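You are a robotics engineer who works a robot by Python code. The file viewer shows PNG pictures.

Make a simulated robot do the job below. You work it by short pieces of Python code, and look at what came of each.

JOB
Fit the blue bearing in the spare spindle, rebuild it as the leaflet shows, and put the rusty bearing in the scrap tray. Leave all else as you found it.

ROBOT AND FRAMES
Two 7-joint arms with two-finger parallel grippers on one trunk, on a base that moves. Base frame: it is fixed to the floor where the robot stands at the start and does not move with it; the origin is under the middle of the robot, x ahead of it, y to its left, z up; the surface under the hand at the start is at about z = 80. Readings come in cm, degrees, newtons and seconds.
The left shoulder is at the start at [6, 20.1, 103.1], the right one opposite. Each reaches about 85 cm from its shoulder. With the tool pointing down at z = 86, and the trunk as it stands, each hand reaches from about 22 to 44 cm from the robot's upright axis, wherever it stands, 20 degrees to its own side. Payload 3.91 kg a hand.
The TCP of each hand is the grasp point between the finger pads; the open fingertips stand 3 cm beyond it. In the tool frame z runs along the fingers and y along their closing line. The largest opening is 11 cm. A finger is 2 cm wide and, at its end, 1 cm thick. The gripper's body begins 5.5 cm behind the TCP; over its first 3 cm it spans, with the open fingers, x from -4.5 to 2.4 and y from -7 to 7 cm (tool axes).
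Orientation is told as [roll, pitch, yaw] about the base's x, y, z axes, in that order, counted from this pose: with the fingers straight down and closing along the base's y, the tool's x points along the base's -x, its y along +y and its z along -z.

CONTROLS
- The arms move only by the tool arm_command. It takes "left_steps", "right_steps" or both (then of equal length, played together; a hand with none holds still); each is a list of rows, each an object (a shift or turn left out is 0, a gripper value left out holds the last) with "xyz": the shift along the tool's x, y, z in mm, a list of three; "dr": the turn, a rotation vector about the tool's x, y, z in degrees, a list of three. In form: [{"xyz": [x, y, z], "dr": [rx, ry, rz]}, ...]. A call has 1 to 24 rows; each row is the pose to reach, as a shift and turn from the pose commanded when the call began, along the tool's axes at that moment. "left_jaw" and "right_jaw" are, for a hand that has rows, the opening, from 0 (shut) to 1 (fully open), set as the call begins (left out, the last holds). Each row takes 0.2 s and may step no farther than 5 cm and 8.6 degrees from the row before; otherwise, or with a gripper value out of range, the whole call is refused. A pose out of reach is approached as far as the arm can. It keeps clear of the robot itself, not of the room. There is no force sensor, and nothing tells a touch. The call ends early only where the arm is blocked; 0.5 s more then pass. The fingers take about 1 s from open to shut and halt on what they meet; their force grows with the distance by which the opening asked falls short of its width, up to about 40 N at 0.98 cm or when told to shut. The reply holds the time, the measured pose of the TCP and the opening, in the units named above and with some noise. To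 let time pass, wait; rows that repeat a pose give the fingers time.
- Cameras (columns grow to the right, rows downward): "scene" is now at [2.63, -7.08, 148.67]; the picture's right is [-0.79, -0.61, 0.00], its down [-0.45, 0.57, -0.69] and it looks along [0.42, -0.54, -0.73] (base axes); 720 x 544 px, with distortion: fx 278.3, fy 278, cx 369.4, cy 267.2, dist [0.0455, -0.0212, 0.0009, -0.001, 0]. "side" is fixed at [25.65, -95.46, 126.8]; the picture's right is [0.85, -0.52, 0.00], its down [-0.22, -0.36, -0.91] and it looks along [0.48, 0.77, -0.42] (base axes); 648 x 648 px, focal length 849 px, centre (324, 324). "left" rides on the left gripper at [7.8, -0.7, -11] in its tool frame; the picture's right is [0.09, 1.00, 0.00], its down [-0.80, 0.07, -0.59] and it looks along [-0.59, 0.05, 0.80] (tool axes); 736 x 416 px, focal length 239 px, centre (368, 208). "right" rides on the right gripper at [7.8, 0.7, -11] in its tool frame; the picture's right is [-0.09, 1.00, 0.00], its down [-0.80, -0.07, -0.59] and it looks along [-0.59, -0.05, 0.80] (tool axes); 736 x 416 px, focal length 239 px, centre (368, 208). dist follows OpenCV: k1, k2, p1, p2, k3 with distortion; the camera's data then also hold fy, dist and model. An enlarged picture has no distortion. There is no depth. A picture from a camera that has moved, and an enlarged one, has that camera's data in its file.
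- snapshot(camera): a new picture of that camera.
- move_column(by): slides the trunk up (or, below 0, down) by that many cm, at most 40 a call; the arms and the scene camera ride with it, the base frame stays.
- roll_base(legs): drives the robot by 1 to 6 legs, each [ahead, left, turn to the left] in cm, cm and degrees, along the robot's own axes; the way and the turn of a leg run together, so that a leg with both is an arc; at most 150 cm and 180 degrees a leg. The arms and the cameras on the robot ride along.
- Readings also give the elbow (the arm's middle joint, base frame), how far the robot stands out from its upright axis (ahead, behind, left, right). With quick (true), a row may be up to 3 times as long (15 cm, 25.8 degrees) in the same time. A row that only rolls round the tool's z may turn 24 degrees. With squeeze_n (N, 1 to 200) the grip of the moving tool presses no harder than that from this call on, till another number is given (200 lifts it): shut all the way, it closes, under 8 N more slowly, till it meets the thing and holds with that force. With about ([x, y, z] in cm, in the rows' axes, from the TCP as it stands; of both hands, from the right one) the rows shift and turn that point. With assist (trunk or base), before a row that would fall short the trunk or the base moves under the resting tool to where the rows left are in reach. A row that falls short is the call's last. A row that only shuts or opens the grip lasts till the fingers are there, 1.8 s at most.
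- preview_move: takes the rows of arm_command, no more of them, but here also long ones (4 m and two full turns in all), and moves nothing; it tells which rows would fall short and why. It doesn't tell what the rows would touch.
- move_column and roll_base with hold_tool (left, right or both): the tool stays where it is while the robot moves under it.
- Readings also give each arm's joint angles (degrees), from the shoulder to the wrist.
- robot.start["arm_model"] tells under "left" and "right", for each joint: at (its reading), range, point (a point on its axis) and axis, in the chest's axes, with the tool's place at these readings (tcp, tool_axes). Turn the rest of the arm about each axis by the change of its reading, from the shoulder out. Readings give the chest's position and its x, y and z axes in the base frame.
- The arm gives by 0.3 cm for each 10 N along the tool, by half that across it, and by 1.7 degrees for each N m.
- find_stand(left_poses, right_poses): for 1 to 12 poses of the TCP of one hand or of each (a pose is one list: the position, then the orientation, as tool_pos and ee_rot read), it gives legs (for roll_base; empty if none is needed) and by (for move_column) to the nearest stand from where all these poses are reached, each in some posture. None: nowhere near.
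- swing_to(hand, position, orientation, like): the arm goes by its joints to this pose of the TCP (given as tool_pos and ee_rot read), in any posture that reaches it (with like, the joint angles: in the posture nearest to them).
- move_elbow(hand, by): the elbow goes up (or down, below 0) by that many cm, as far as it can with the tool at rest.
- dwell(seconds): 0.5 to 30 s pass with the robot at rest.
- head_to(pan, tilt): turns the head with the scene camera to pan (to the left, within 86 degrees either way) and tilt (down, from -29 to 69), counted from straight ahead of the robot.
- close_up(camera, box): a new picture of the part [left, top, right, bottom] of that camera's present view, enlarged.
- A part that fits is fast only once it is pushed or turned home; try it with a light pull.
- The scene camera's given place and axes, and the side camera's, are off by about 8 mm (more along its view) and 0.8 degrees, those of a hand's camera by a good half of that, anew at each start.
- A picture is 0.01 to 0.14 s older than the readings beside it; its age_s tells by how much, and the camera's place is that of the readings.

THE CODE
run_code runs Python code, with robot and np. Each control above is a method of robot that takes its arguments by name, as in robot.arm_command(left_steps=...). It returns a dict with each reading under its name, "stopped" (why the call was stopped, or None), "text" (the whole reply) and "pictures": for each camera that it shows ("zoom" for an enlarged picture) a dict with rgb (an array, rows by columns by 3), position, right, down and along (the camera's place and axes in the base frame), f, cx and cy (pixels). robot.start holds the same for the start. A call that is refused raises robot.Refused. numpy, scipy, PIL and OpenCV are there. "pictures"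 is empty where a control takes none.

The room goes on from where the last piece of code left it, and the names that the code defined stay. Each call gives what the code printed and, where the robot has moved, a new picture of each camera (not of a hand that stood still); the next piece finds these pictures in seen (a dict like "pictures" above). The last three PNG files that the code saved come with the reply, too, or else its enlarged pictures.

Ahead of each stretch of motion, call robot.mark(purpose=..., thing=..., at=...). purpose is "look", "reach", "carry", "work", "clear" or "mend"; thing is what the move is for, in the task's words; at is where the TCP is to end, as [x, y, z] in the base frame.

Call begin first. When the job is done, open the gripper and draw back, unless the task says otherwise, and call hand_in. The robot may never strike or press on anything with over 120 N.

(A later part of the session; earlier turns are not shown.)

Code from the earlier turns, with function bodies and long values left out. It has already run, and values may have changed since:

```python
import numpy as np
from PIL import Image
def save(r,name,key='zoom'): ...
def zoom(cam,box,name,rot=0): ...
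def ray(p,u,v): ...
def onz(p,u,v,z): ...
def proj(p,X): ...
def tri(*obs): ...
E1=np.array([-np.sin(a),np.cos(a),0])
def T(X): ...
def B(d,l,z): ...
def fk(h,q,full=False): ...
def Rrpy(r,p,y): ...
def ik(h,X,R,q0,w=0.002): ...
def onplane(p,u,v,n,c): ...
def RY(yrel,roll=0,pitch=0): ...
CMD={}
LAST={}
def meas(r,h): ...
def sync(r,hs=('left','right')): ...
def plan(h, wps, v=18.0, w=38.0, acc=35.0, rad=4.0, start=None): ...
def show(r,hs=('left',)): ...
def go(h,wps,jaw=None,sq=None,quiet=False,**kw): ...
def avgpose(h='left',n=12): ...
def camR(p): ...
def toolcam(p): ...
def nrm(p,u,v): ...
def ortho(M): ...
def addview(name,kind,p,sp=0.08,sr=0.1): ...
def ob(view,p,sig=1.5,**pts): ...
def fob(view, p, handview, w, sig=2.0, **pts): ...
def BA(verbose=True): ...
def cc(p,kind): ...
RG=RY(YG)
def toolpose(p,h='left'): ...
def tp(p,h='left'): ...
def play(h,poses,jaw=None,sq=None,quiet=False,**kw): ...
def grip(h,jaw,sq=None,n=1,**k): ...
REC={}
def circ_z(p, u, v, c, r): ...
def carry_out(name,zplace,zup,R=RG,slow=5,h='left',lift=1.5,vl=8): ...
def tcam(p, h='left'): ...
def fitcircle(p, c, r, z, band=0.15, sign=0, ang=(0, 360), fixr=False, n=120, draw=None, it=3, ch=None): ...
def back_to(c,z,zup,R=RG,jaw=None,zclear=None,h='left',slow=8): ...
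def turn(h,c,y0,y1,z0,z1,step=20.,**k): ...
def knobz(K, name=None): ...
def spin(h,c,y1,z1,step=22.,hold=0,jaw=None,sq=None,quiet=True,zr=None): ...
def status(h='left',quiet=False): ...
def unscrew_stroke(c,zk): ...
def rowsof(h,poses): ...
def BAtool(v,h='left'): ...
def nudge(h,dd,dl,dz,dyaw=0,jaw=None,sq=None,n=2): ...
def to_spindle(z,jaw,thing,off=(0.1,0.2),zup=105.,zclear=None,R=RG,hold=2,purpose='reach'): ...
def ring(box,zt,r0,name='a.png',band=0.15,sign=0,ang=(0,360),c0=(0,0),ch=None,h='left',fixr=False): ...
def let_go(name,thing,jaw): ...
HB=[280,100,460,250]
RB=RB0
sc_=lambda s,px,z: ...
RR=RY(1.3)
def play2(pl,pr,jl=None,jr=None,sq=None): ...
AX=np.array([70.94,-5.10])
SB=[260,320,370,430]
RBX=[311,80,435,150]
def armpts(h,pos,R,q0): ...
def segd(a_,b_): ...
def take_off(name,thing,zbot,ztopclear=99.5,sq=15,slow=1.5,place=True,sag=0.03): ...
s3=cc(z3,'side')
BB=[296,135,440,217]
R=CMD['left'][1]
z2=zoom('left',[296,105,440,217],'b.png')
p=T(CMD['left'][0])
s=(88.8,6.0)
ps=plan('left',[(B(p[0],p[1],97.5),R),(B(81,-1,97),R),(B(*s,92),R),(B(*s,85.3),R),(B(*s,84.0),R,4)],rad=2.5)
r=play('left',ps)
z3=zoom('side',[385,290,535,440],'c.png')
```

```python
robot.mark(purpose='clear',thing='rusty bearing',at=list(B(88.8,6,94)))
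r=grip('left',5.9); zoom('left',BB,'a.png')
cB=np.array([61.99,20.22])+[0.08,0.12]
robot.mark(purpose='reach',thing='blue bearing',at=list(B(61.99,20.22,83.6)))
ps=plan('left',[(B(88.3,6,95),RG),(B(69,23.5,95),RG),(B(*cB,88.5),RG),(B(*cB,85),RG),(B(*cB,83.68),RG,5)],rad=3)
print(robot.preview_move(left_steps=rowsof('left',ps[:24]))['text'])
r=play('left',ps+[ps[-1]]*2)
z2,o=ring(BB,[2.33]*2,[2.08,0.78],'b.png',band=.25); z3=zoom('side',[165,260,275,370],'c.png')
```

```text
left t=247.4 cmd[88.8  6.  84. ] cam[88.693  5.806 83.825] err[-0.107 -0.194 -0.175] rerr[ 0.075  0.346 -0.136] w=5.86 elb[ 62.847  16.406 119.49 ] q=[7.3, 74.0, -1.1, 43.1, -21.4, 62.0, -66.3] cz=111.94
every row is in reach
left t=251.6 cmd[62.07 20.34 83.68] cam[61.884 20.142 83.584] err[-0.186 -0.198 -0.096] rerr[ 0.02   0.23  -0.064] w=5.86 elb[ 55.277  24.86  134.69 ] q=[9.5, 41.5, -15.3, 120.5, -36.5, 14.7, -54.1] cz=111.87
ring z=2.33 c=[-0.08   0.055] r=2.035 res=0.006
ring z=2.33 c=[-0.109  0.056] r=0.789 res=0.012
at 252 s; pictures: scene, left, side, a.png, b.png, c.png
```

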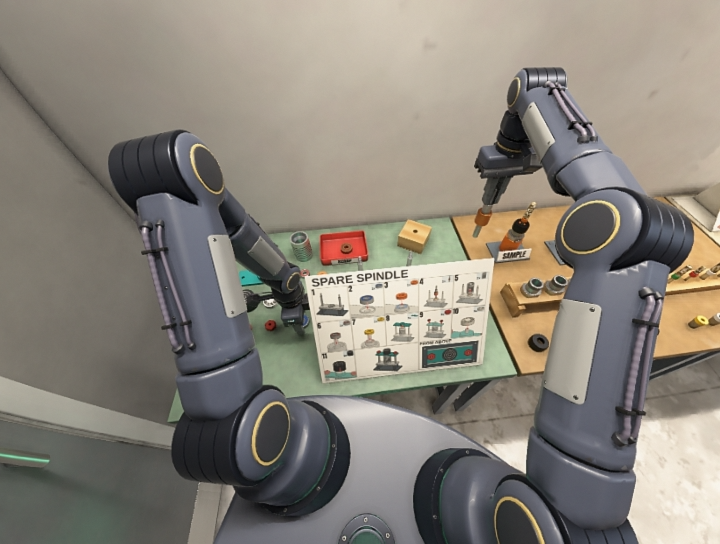

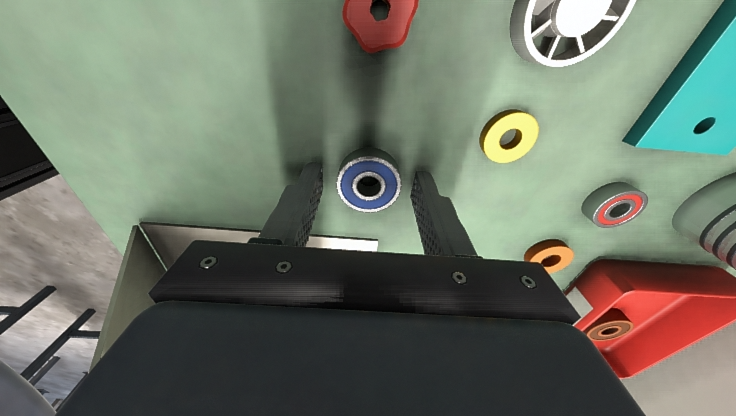

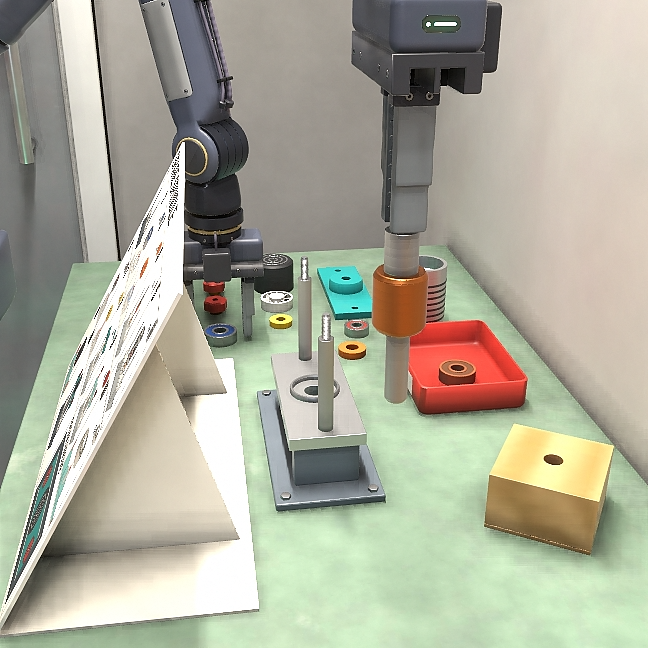

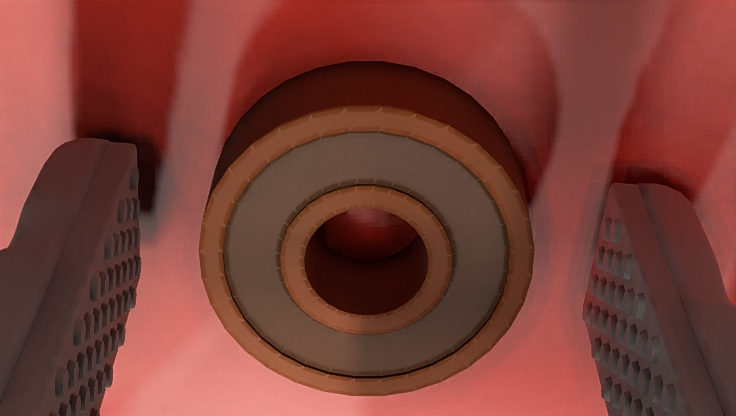

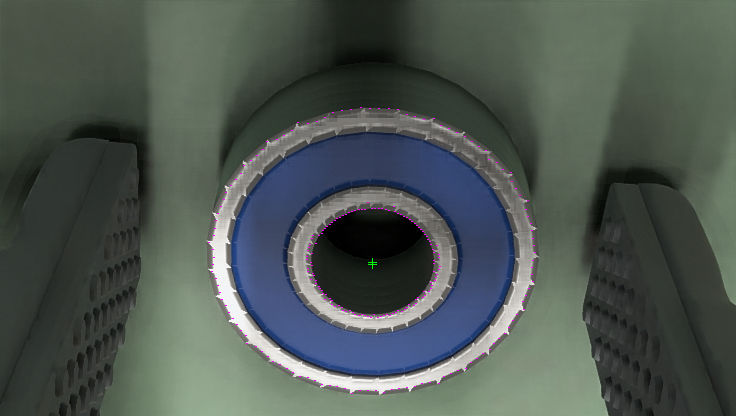

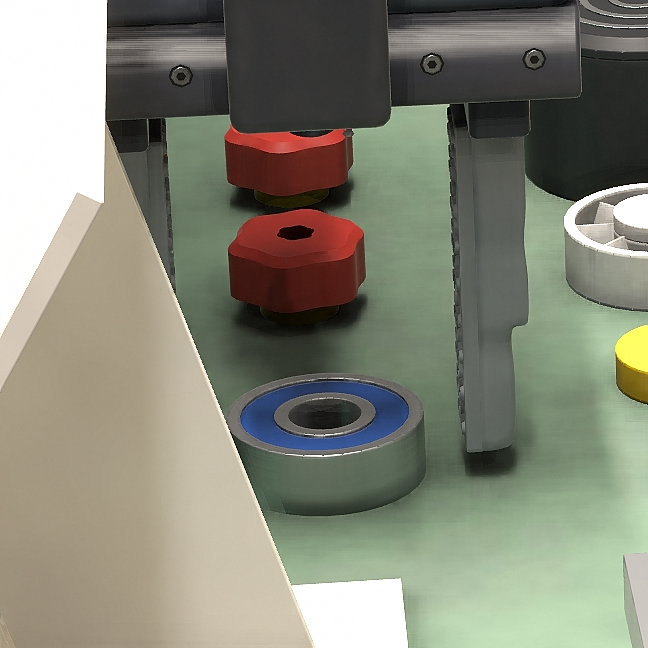

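```python
r=nudge('left',0.05,-0.08,-0.07,jaw=0,sq=18,n=2)
print(r['left_grip_width'])
if r['left_grip_width']>4.25: r=grip('left',0,18)
zh=zoom('left',BB,'a.png')
REC['blue']=dict(hold=zh)
robot.mark(purpose='carry',thing='blue bearing',at=list(B(*AX,89.8)))
p=T(CMD['left'][0]); c=T(REC['rusty']['pick'][0])[:2]
ps=plan('left',[(B(p[0],p[1],88),RG,8),(B(69,21,97),RG),(B(71,9,104.5),RG),(B(*c,104.5),RG),(B(*c,94),RG,14),(B(*c,92.8),RG,5)],rad=3)
r=play('left',ps+[ps[-1]]*2)
z2=zoom('left',[296,105,440,217],'b.png'); z3=zoom('side',SB,'c.png')
```

```text
left t=253.0 cmd[62.12 20.26 83.61] cam[61.941 20.215 83.526] err[-0.179 -0.045 -0.084] rerr[-0.127  0.074 -0.092] w=4.15 elb[ 55.26   25.116 134.24 ] q=[9.5, 41.7, -15.2, 120.3, -36.5, 14.6, -54.0] cz=111.88
4.15
left t=257.5 cmd[71.12 -4.95 92.8 ] cam[71.05  -5.128 92.753] err[-0.07  -0.178 -0.047] rerr[ 0.037  0.154 -0.063] w=4.14 elb[ 55.213  13.508 133.4  ] q=[-12.6, 52.2, -0.3, 84.8, -25.4, 50.3, -38.7] cz=111.96
at 258 s; pictures: scene, left, side, a.png, b.png, c.png
```

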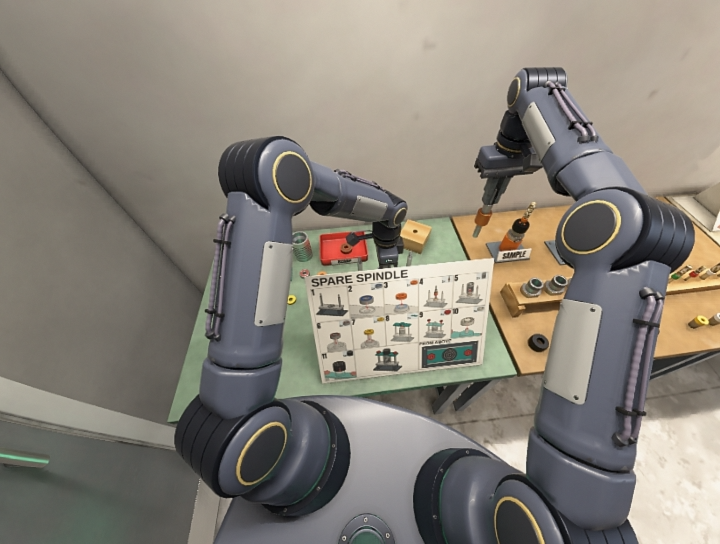

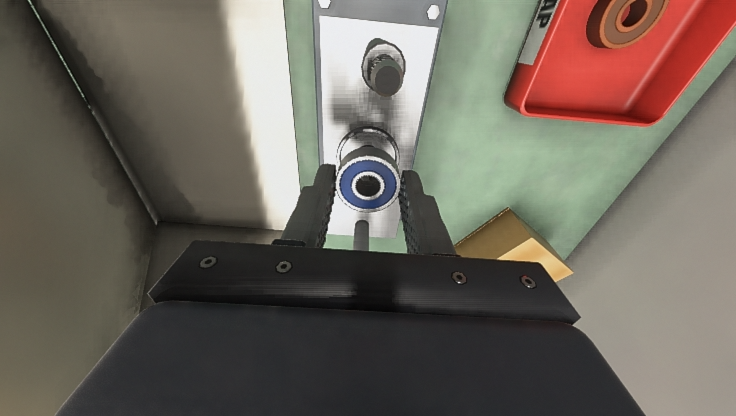

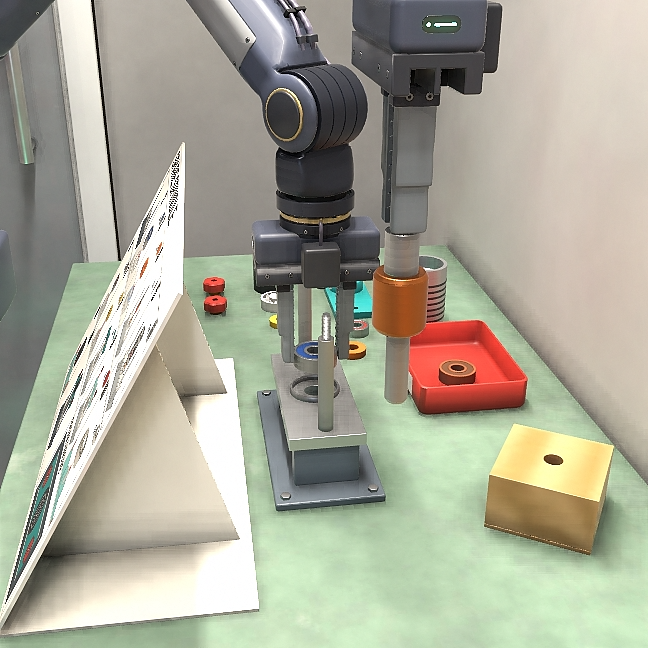

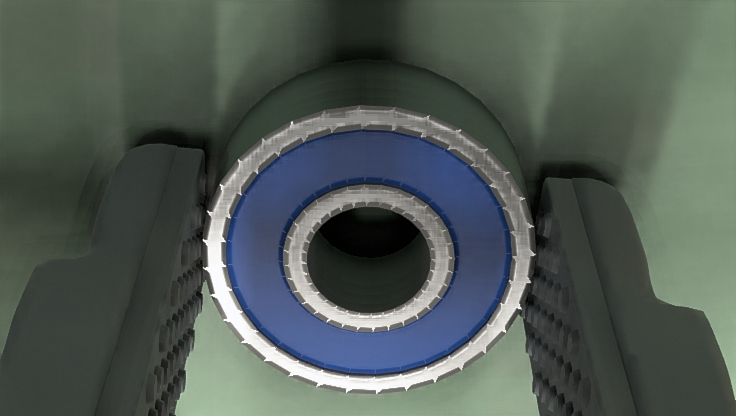

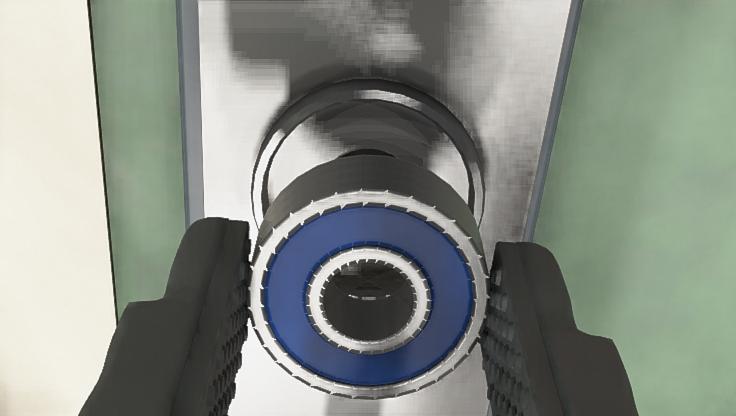

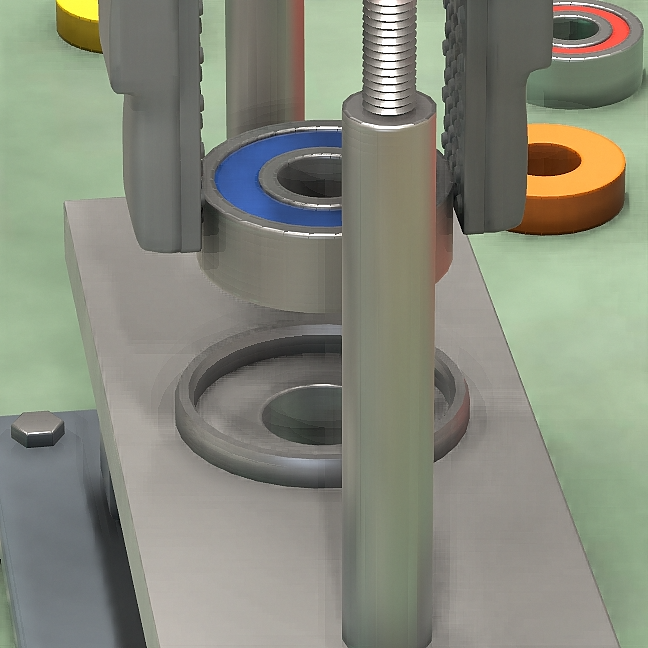

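```python
for nm,z_,zt in (('ref',REC['seat_hand'],92.76),('now',z2,92.73)):
    tc=tcam(z_); im=Image.fromarray(z_['rgb'])
    print(nm,fitcircle(tc,(0,0),2.43,zt-86.59,band=.06,ang=(-95,95),draw=im,sign=-1),fitcircle(tc,(0,0),2.24,zt-86.59,band=.06,ang=(-95,95),draw=im,sign=1))
    im.save('a.png' if nm=='ref' else 'b.png')
for nm,z_,zz in (('ref',REC['rusty']['hold'],2.27),('now',zh,2.31)):
    print(nm,fitcircle(tcam(z_),(-0.05,0),0.78,zz,band=.1,sign=1), fitcircle(tcam(z_),(-0.05,0),2.1,zz,band=.06,ang=(110,250)))
```

```text
ref (array([0.041, 0.017]), np.float64(2.3634763877164877), 0.0073390159846802305) (array([0.03 , 0.018]), np.float64(2.2044523490214725), 0.0036473784414032817)
now (array([-0.063,  0.012]), np.float64(2.441186423211267), 0.016742378691305015) (array([-0.009, -0.042]), np.float64(2.2065479053286206), 0.004553146404238095)
ref (array([-0.053,  0.001]), np.float64(0.780555596660489), 0.002544830580269386) (array([-0.057,  0.003]), np.float64(2.0999648512035214), 0.003121757846302975)
now (array([-0.072,  0.006]), np.float64(0.7864833013346442), 0.006234659044009494) (array([-0.056,  0.003]), np.float64(2.037557709828795), 0.0036144895859602233)
at 258 s; pictures: a.png, b.png
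```

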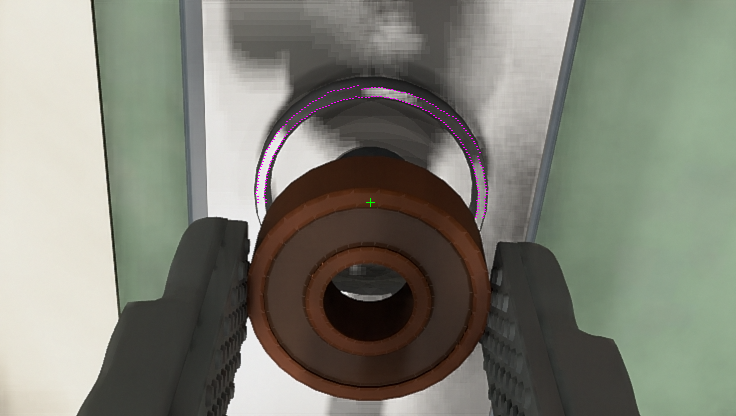

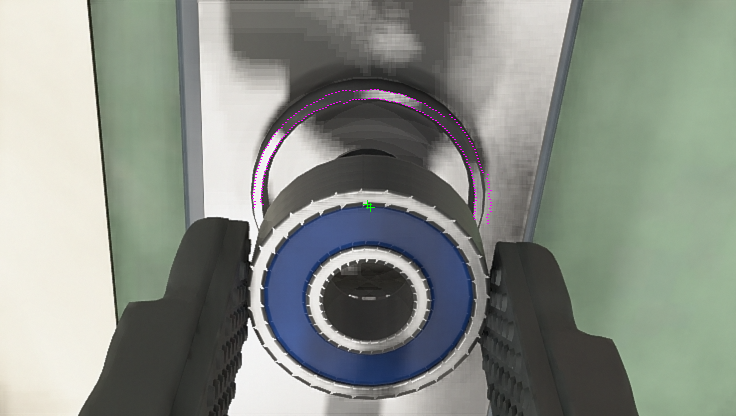

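```python
c=T(CMD['left'][0])[:2]+[-0.07,0.04]
r=go('left',[(B(*c,91.0),RG,5),(B(*c,89.74),RG,2)],v=5)
z2=zoom('left',BB,'b.png'); z3=zoom('side',SB,'c.png'); Image.fromarray(REC['rusty']['side']['rgb']).save('a.png')
```

```text
left t=259.0 cmd[71.05 -4.91 89.74] cam[70.912 -4.935 89.729] err[-0.138 -0.025 -0.011] rerr[ 0.132  0.233 -0.057] w=4.12 elb[ 56.219  12.908 131.83 ] q=[-11.9, 55.7, -1.1, 84.9, -26.2, 46.6, -38.1] cz=111.97
at 259 s; pictures: scene, left, side, b.png, c.png, a.png
```

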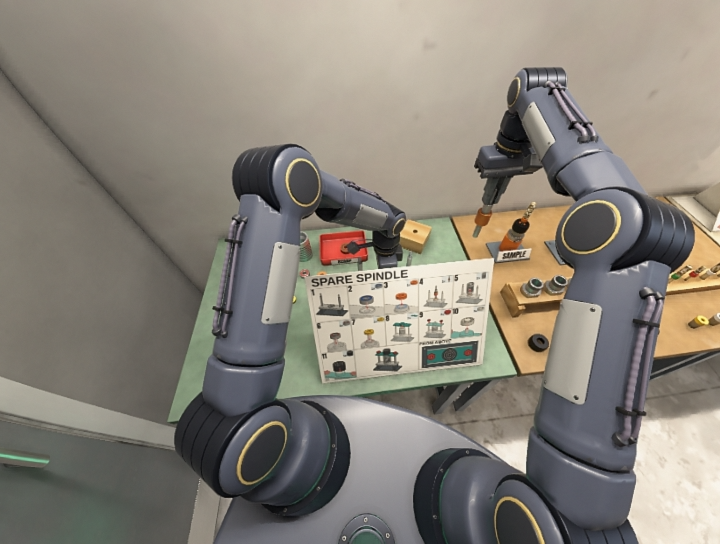

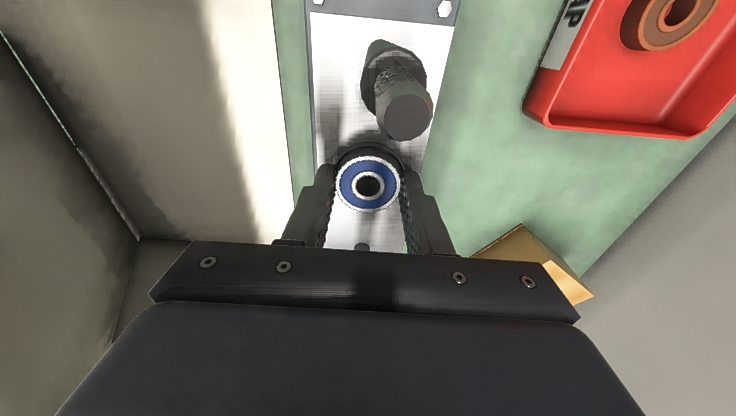

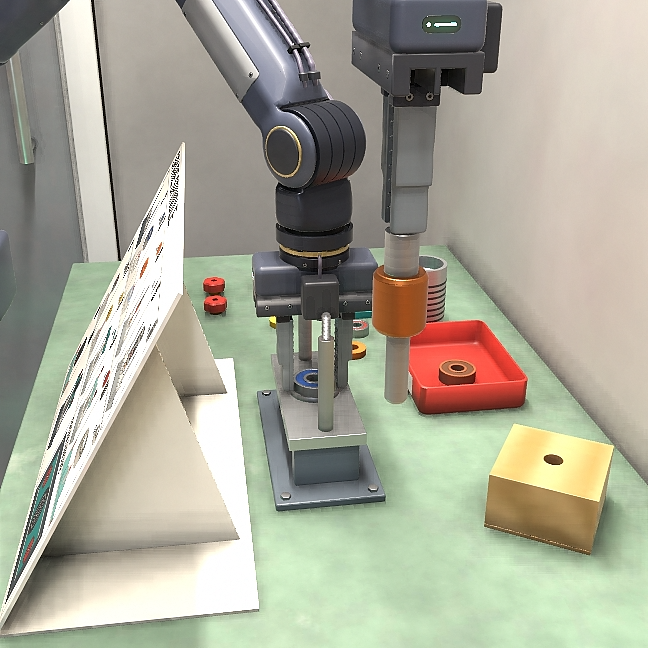

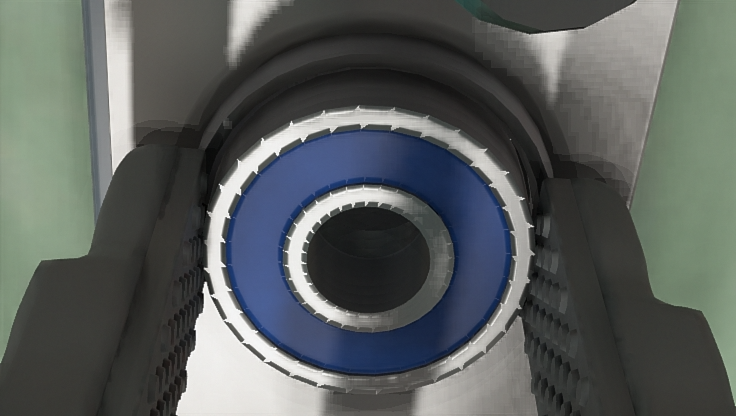

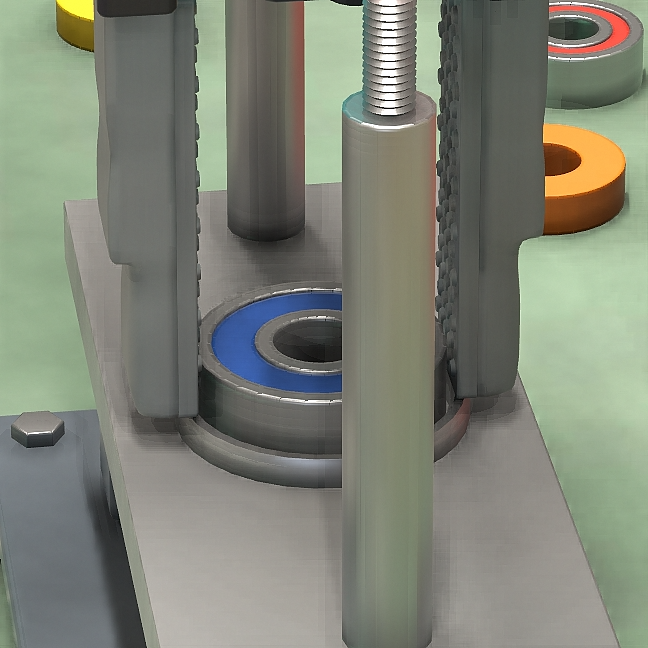

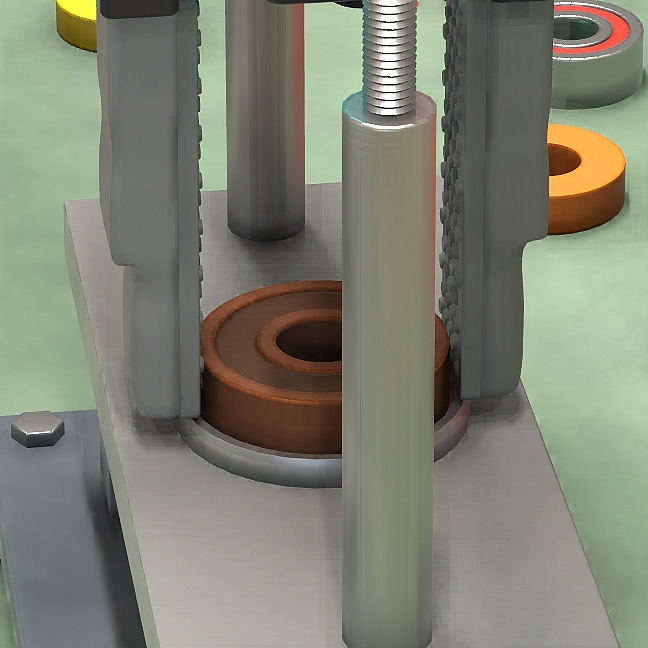

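```python
robot.mark(purpose='clear',thing='blue bearing',at=list(B(*AX,104)))
r=grip('left',5.4)
zoom('side',SB,'a.png')
def fetch(name,thing,jaw,zup=104.5,off=(0,0,0),hold=2,Rmid=None):
    p=T(CMD['left'][0]); P1,R1=REC[name]['put']; s=T(P1)+off
    robot.mark(purpose='reach',thing=thing,at=list(P1))
    lm=min(8,s[1]-1); f=(lm-p[1])/(s[1]-p[1])
    ps=plan('left',[(B(p[0],p[1],zup),None),(B(p[0]+(s[0]-p[0])*f,lm,zup),Rmid),(B(s[0],s[1],s[2]+11),R1),(B(s[0],s[1],s[2]+1.5),R1),(B(*s),R1,6)],rad=2.5)
    return play('left',ps+[ps[-1]]*hold,jaw=jaw)
r=fetch('ora','orange spacer',5.4,zup=103.5)
z2,o=ring(RB,[2.2],[0.78],'b.png',band=.25,sign=1)
for k in ('hold','pic'): print(k,fitcircle(tcam(REC['ora'][k]),(0,0),0.78,2.2,band=.2,sign=1))
z3=zoom('side',SB,'c.png')
```

```text
left t=259.7 cmd[71.05 -4.91 89.74] cam[71.011 -4.982 89.654] err[-0.039 -0.072 -0.086] rerr[ 0.017  0.256 -0.179] w=5.38 elb[ 56.219  12.908 131.83 ] q=[-11.9, 55.7, -1.1, 84.8, -26.2, 46.7, -38.1] cz=111.96
left t=263.6 cmd[78.   14.5  83.06] cam[77.987 14.459 82.942] err[-0.013 -0.041 -0.118] rerr[ 0.034  0.244 -0.074] w=5.38 elb[ 60.209  23.049 127.85 ] q=[12.6, 55.4, -3.5, 83.5, -26.6, 39.1, -62.7] cz=111.96
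ring z=2.20 c=[-0.058 -0.035] r=0.789 res=0.002
hold (array([-0.071, -0.002]), np.float64(0.7849538932040024), 0.0014592736466635947)
pic (array([-0.068, -0.007]), np.float64(0.7838003142865521), 0.001473428483405037)
at 264 s; pictures: scene, left, side, a.png, b.png, c.png
```

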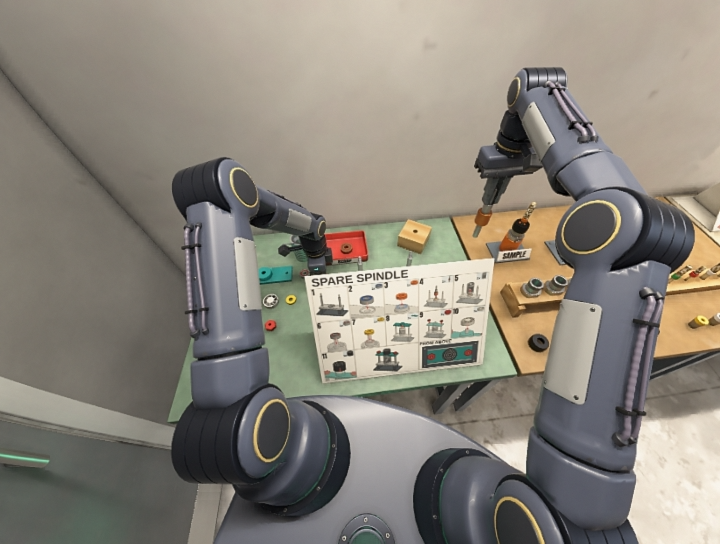

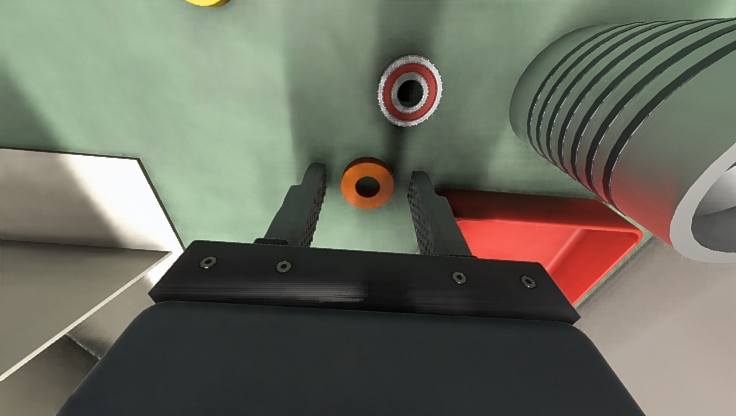

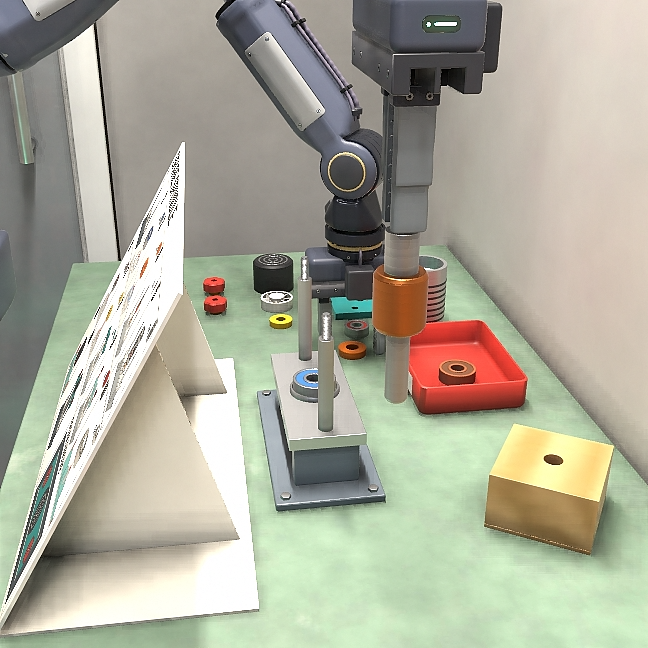

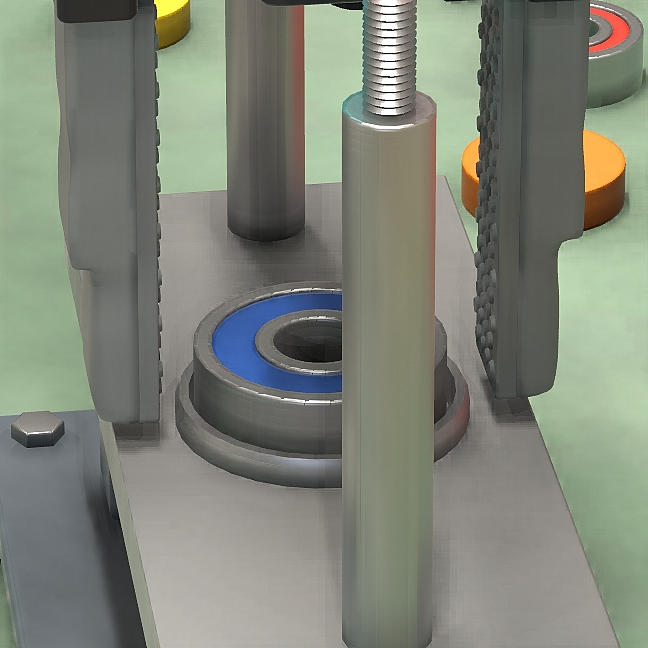

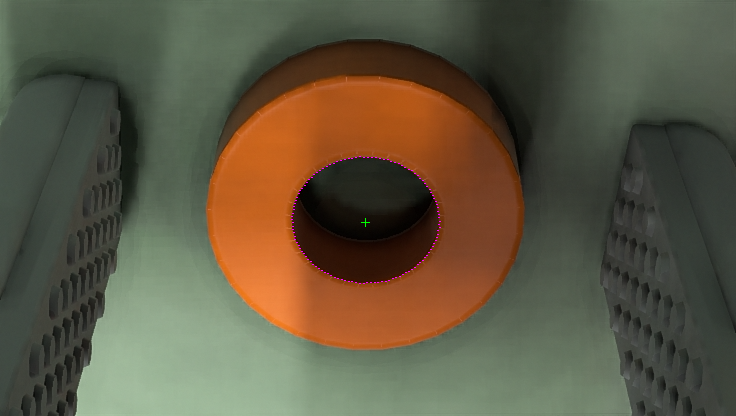

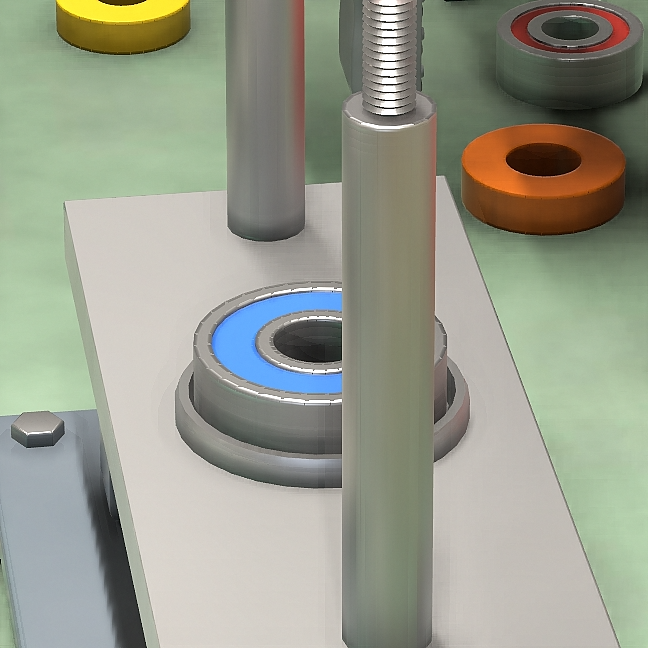

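```python
def bring(name,thing,dz,sq,zup=104.5,c=None,hold=2):
    r=grip('left',0,sq)
    REC[name]['hold2']=robot.close_up(camera='left',box=RB)['pictures']['zoom']
    p=T(CMD['left'][0]); P1,R1=REC[name]['pick']; s=T(P1)
    if c is not None: s[:2]=c
    robot.mark(purpose='carry',thing=thing,at=list(P1))
    lm=min(9,p[1]-2); f=(lm-p[1])/(s[1]-p[1]); zh=s[2]+dz; zup=max(zup,zh+2.5)
    ps=plan('left',[(B(p[0],p[1],p[2]+1.5),None,8),(B(p[0],p[1],p[2]+10),None),(B(p[0]+(s[0]-p[0])*f,lm,zup),R1),(B(s[0],s[1],zup),R1),(B(s[0],s[1],zh+1),R1,14),(B(s[0],s[1],zh),R1,5)],rad=2.2)
    return play('left',ps+[ps[-1]]*hold)
r=bring('ora','orange spacer',1.2,15,c=(71.08,-4.93))
z2=zoom('left',[296,125,440,210],'b.png'); z3=zoom('side',SB,'c.png')
tc=tcam(z2); im=Image.fromarray(z2['rgb']); zt=T(CMD['left'][0])[2]-0.06
print('spacer',fitcircle(tc,(-0.06,0),0.78,2.2,band=.12,sign=1,draw=im))
print('blue seal',fitcircle(tc,(0,0),1.78,zt-87.40,band=.12,ang=(-70,70),sign=1,ch=(1,0,-.5),draw=im))
im.save('a.png')
```

```text
left t=265.9 cmd[78.   14.5  83.06] cam[77.885 14.424 82.926] err[-0.115 -0.076 -0.134] rerr[-0.054  0.067 -0.078] w=3.35 elb[ 60.033  23.222 127.86 ] q=[12.6, 55.3, -3.6, 83.7, -26.7, 38.8, -62.6] cz=111.96
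left t=270.1 cmd[71.08 -4.93 91.84] cam[70.984 -4.998 91.823] err[-0.096 -0.068 -0.017] rerr[-0.085 -0.083  0.028] w=3.35 elb[ 55.729  13.653 132.95 ] q=[-11.9, 53.1, 0.2, 85.2, -26.5, 48.9, -37.8] cz=111.96
spacer (array([-0.036, -0.001]), np.float64(0.7885294259246612), 0.002634591908130035)
blue seal (array([-0.044, -0.035]), np.float64(1.7935971308869907), 0.002868269591667749)
at 270 s; pictures: scene, left, side, b.png, c.png, a.png
```

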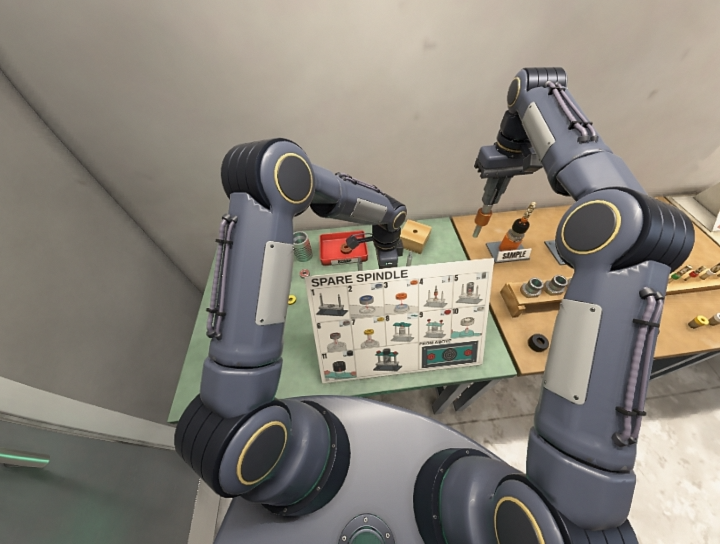

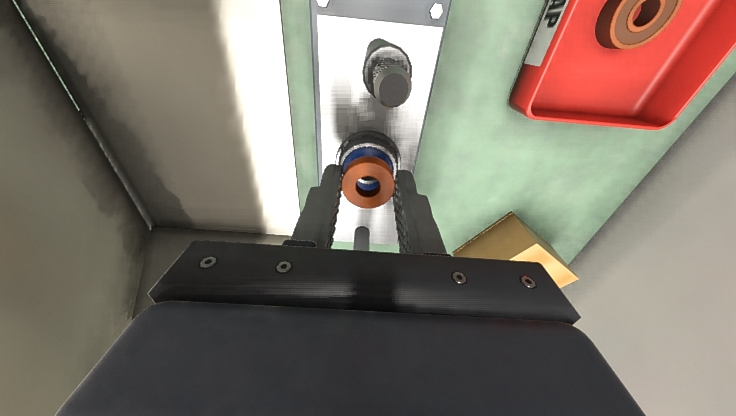

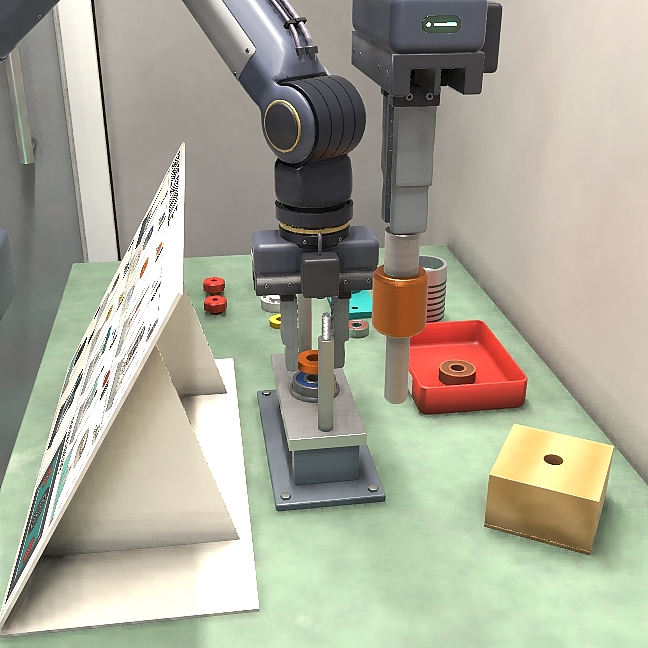

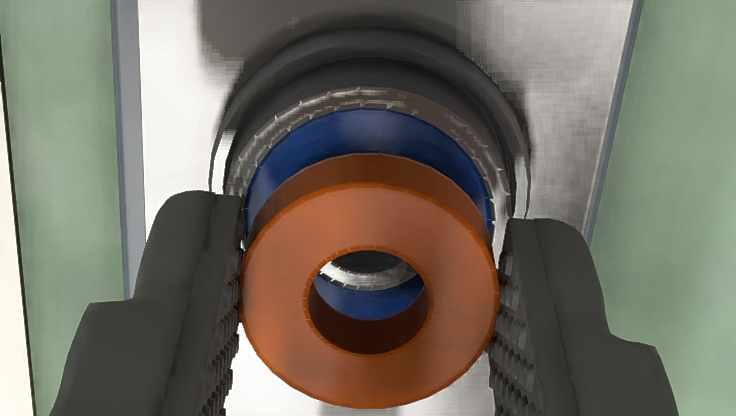

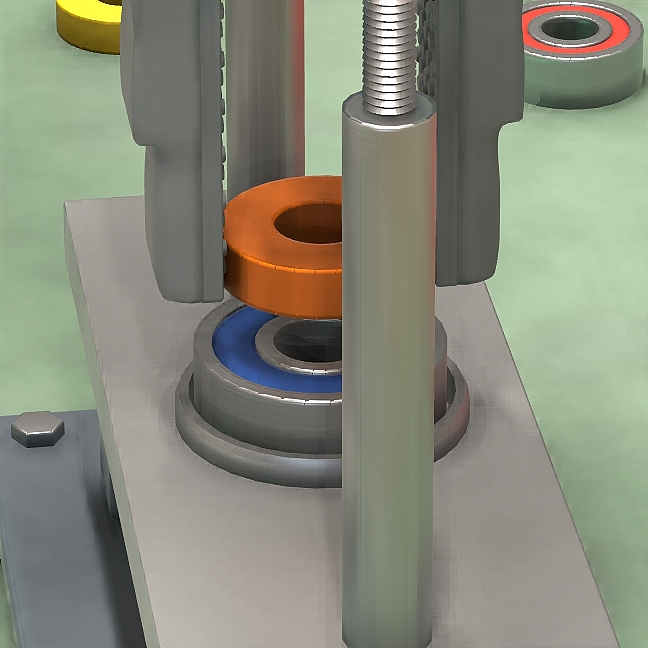

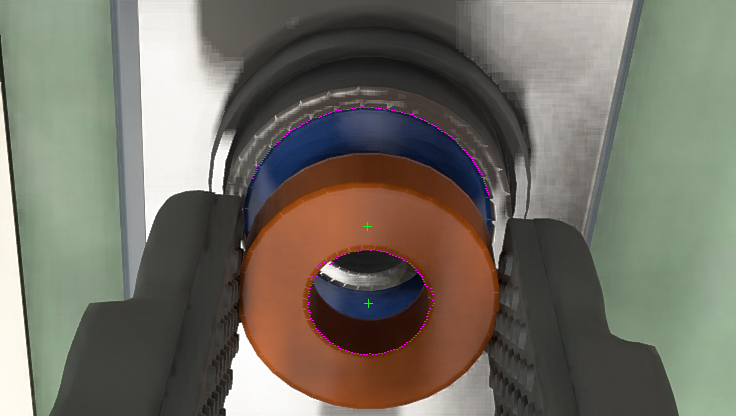

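```python
c=T(CMD['left'][0])[:2]+[-0.035,0.0]
r=go('left',[(B(*c,90.6),RG)],v=2.5)
zoom('left',RB,'a.png')
robot.mark(purpose='clear',thing='orange spacer',at=list(B(*AX,104)))
r=grip('left',5.2)
z2=zoom('left',[296,125,440,210],'b.png'); z3=zoom('side',SB,'c.png')
tc=tcam(z2); im=Image.fromarray(z2['rgb'])
print('spacer',fitcircle(tc,(-0.06,0),0.78,2.18,band=.12,sign=1,draw=im))
print('seat',fitcircle(tc,(0,0),2.2,2.18+88.36-86.59,band=.08,ang=(-80,80),draw=im))
im.save('b.png')
```

```text
left t=271.1 cmd[71.045 -4.93  90.6  ] cam[70.874 -5.    90.631] err[-0.171 -0.07   0.031] rerr[-0.077 -0.003 -0.107] w=3.35 elb[ 56.184  13.398 132.22 ] q=[-11.7, 54.6, -0.1, 85.2, -26.9, 47.4, -37.4] cz=111.97
left t=271.9 cmd[71.045 -4.93  90.6  ] cam[70.855 -5.055 90.512] err[-0.19  -0.125 -0.088] rerr[-0.089  0.013 -0.074] w=5.21 elb[ 56.184  13.398 132.22 ] q=[-11.6, 54.6, -0.1, 85.2, -26.9, 47.5, -37.6] cz=111.96
spacer (array([-0.018,  0.001]), np.float64(0.7865100216479466), 0.002195340392706857)
seat (array([0.   , 0.011]), np.float64(2.152896705827294), 0.010618741829641065)
at 272 s; pictures: scene, left, side, a.png, c.png, b.png
```

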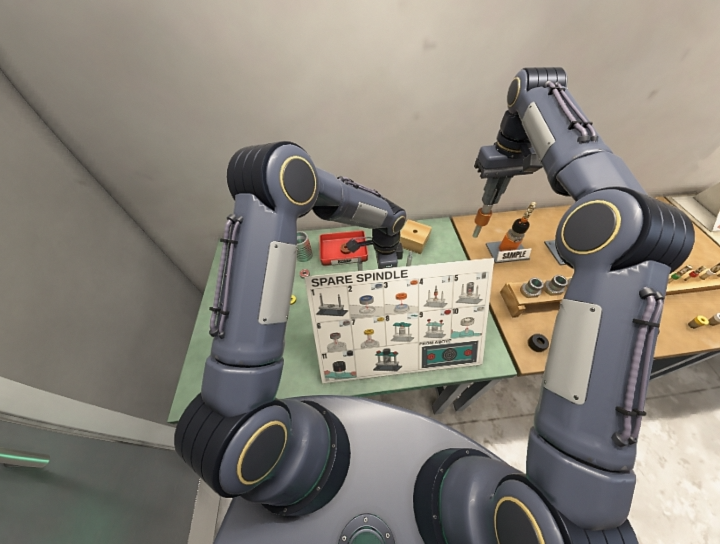

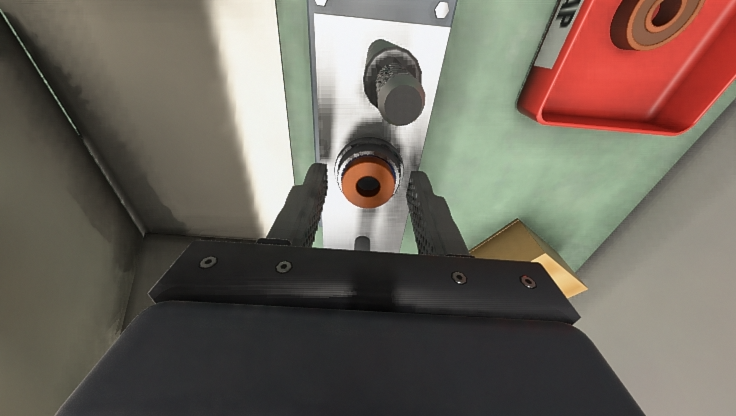

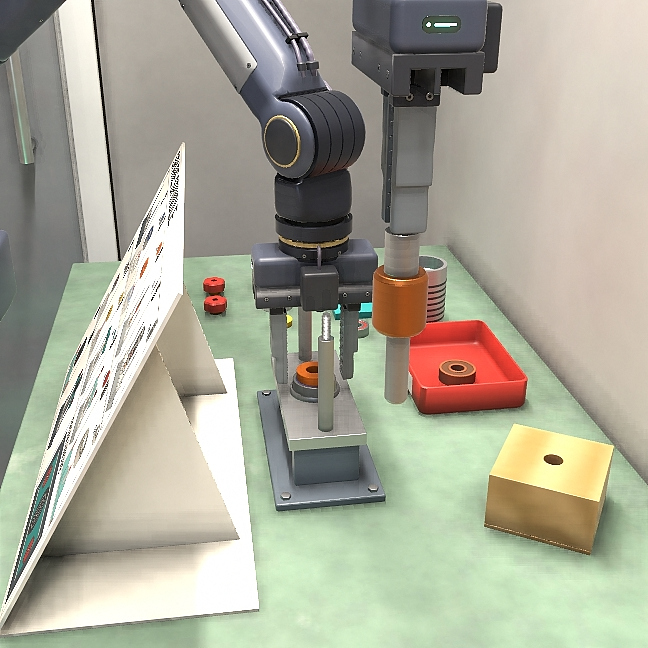

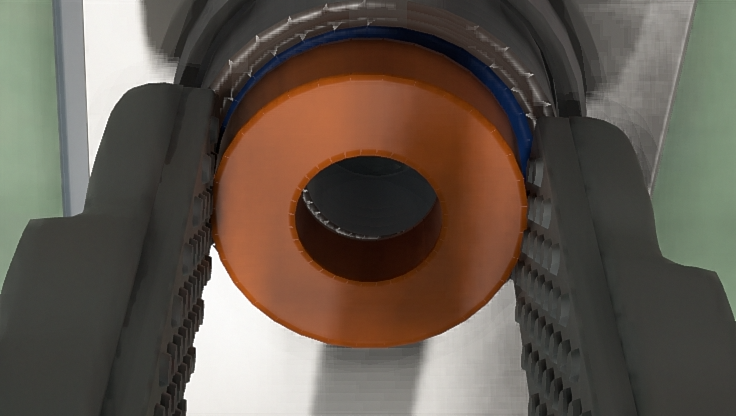

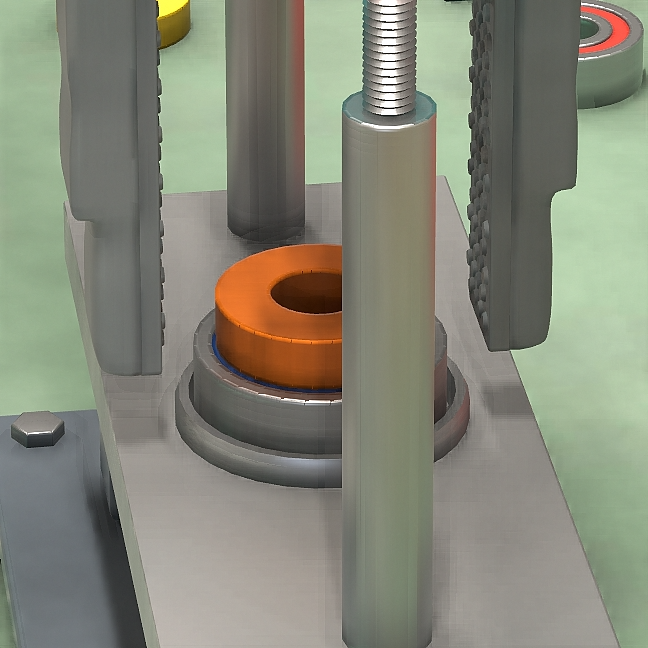

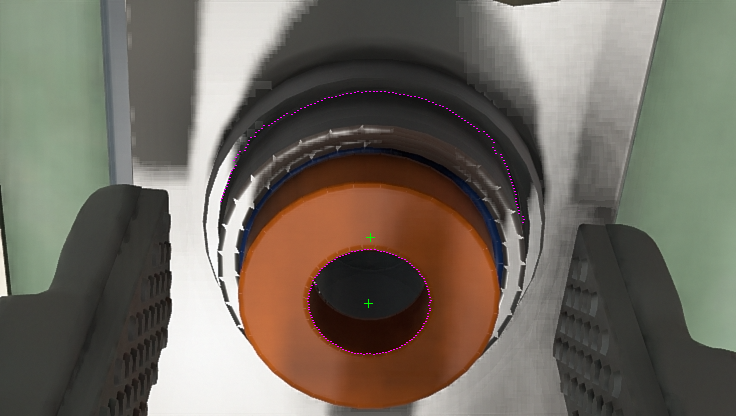

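```python
p=T(CMD['left'][0]); P1,R1=REC['hous']['put']; s=T(P1)
pl=plan('left',[(B(p[0],p[1],103.5),RG),(B(79,8,103.5),RG),(B(s[0],s[1],s[2]+9),R1),(B(s[0],s[1],s[2]+1.5),R1),(B(*s),R1,6)],rad=2.5)
cS=T(REC['shaft']['pick'][0])[:2]
robot.mark(purpose='carry',thing='shaft',at=list(REC['shaft']['pick'][0]))
pr=[CMD['right']]*6+plan('right',[(B(*cS,115.5),RR),(B(*cS,105.2),RR,12),(B(*cS,104.0),RR,5)],rad=2.5)
print(len(pl),len(pr), min(T(pl[min(i,len(pl)-1)][0])[1]-T(a_[0])[1] for i,a_ in enumerate(pr)))
r=play2(pl,pr+[pr[-1]]*2,jl=7.7)
z3=zoom('side',SB,'c.png'); zR=zoom('right',RBX,'b.png'); zoom('left',HB,'a.png');
```

```text
18 21 25.069999999999993
left [88.  21.  89.5] t=277.4 yaw=-89 z=89.50 err[-0.019  0.043 -0.072] rerr[-0.113  0.103 -0.029] w=7.73 q7=-78.1 elb[ 60.935  26.109 125.34 ]
right [ 71.075  -5.09  104.   ] t=277.4 yaw=-89 z=104.00 err[-0.065  0.072  0.05 ] rerr[-0.285  0.195 -0.129] w=1.19 q7=21.7 elb[ 43.005 -16.22  133.3  ]
at 277 s; pictures: scene, right, left, side, c.png, b.png, a.png
```

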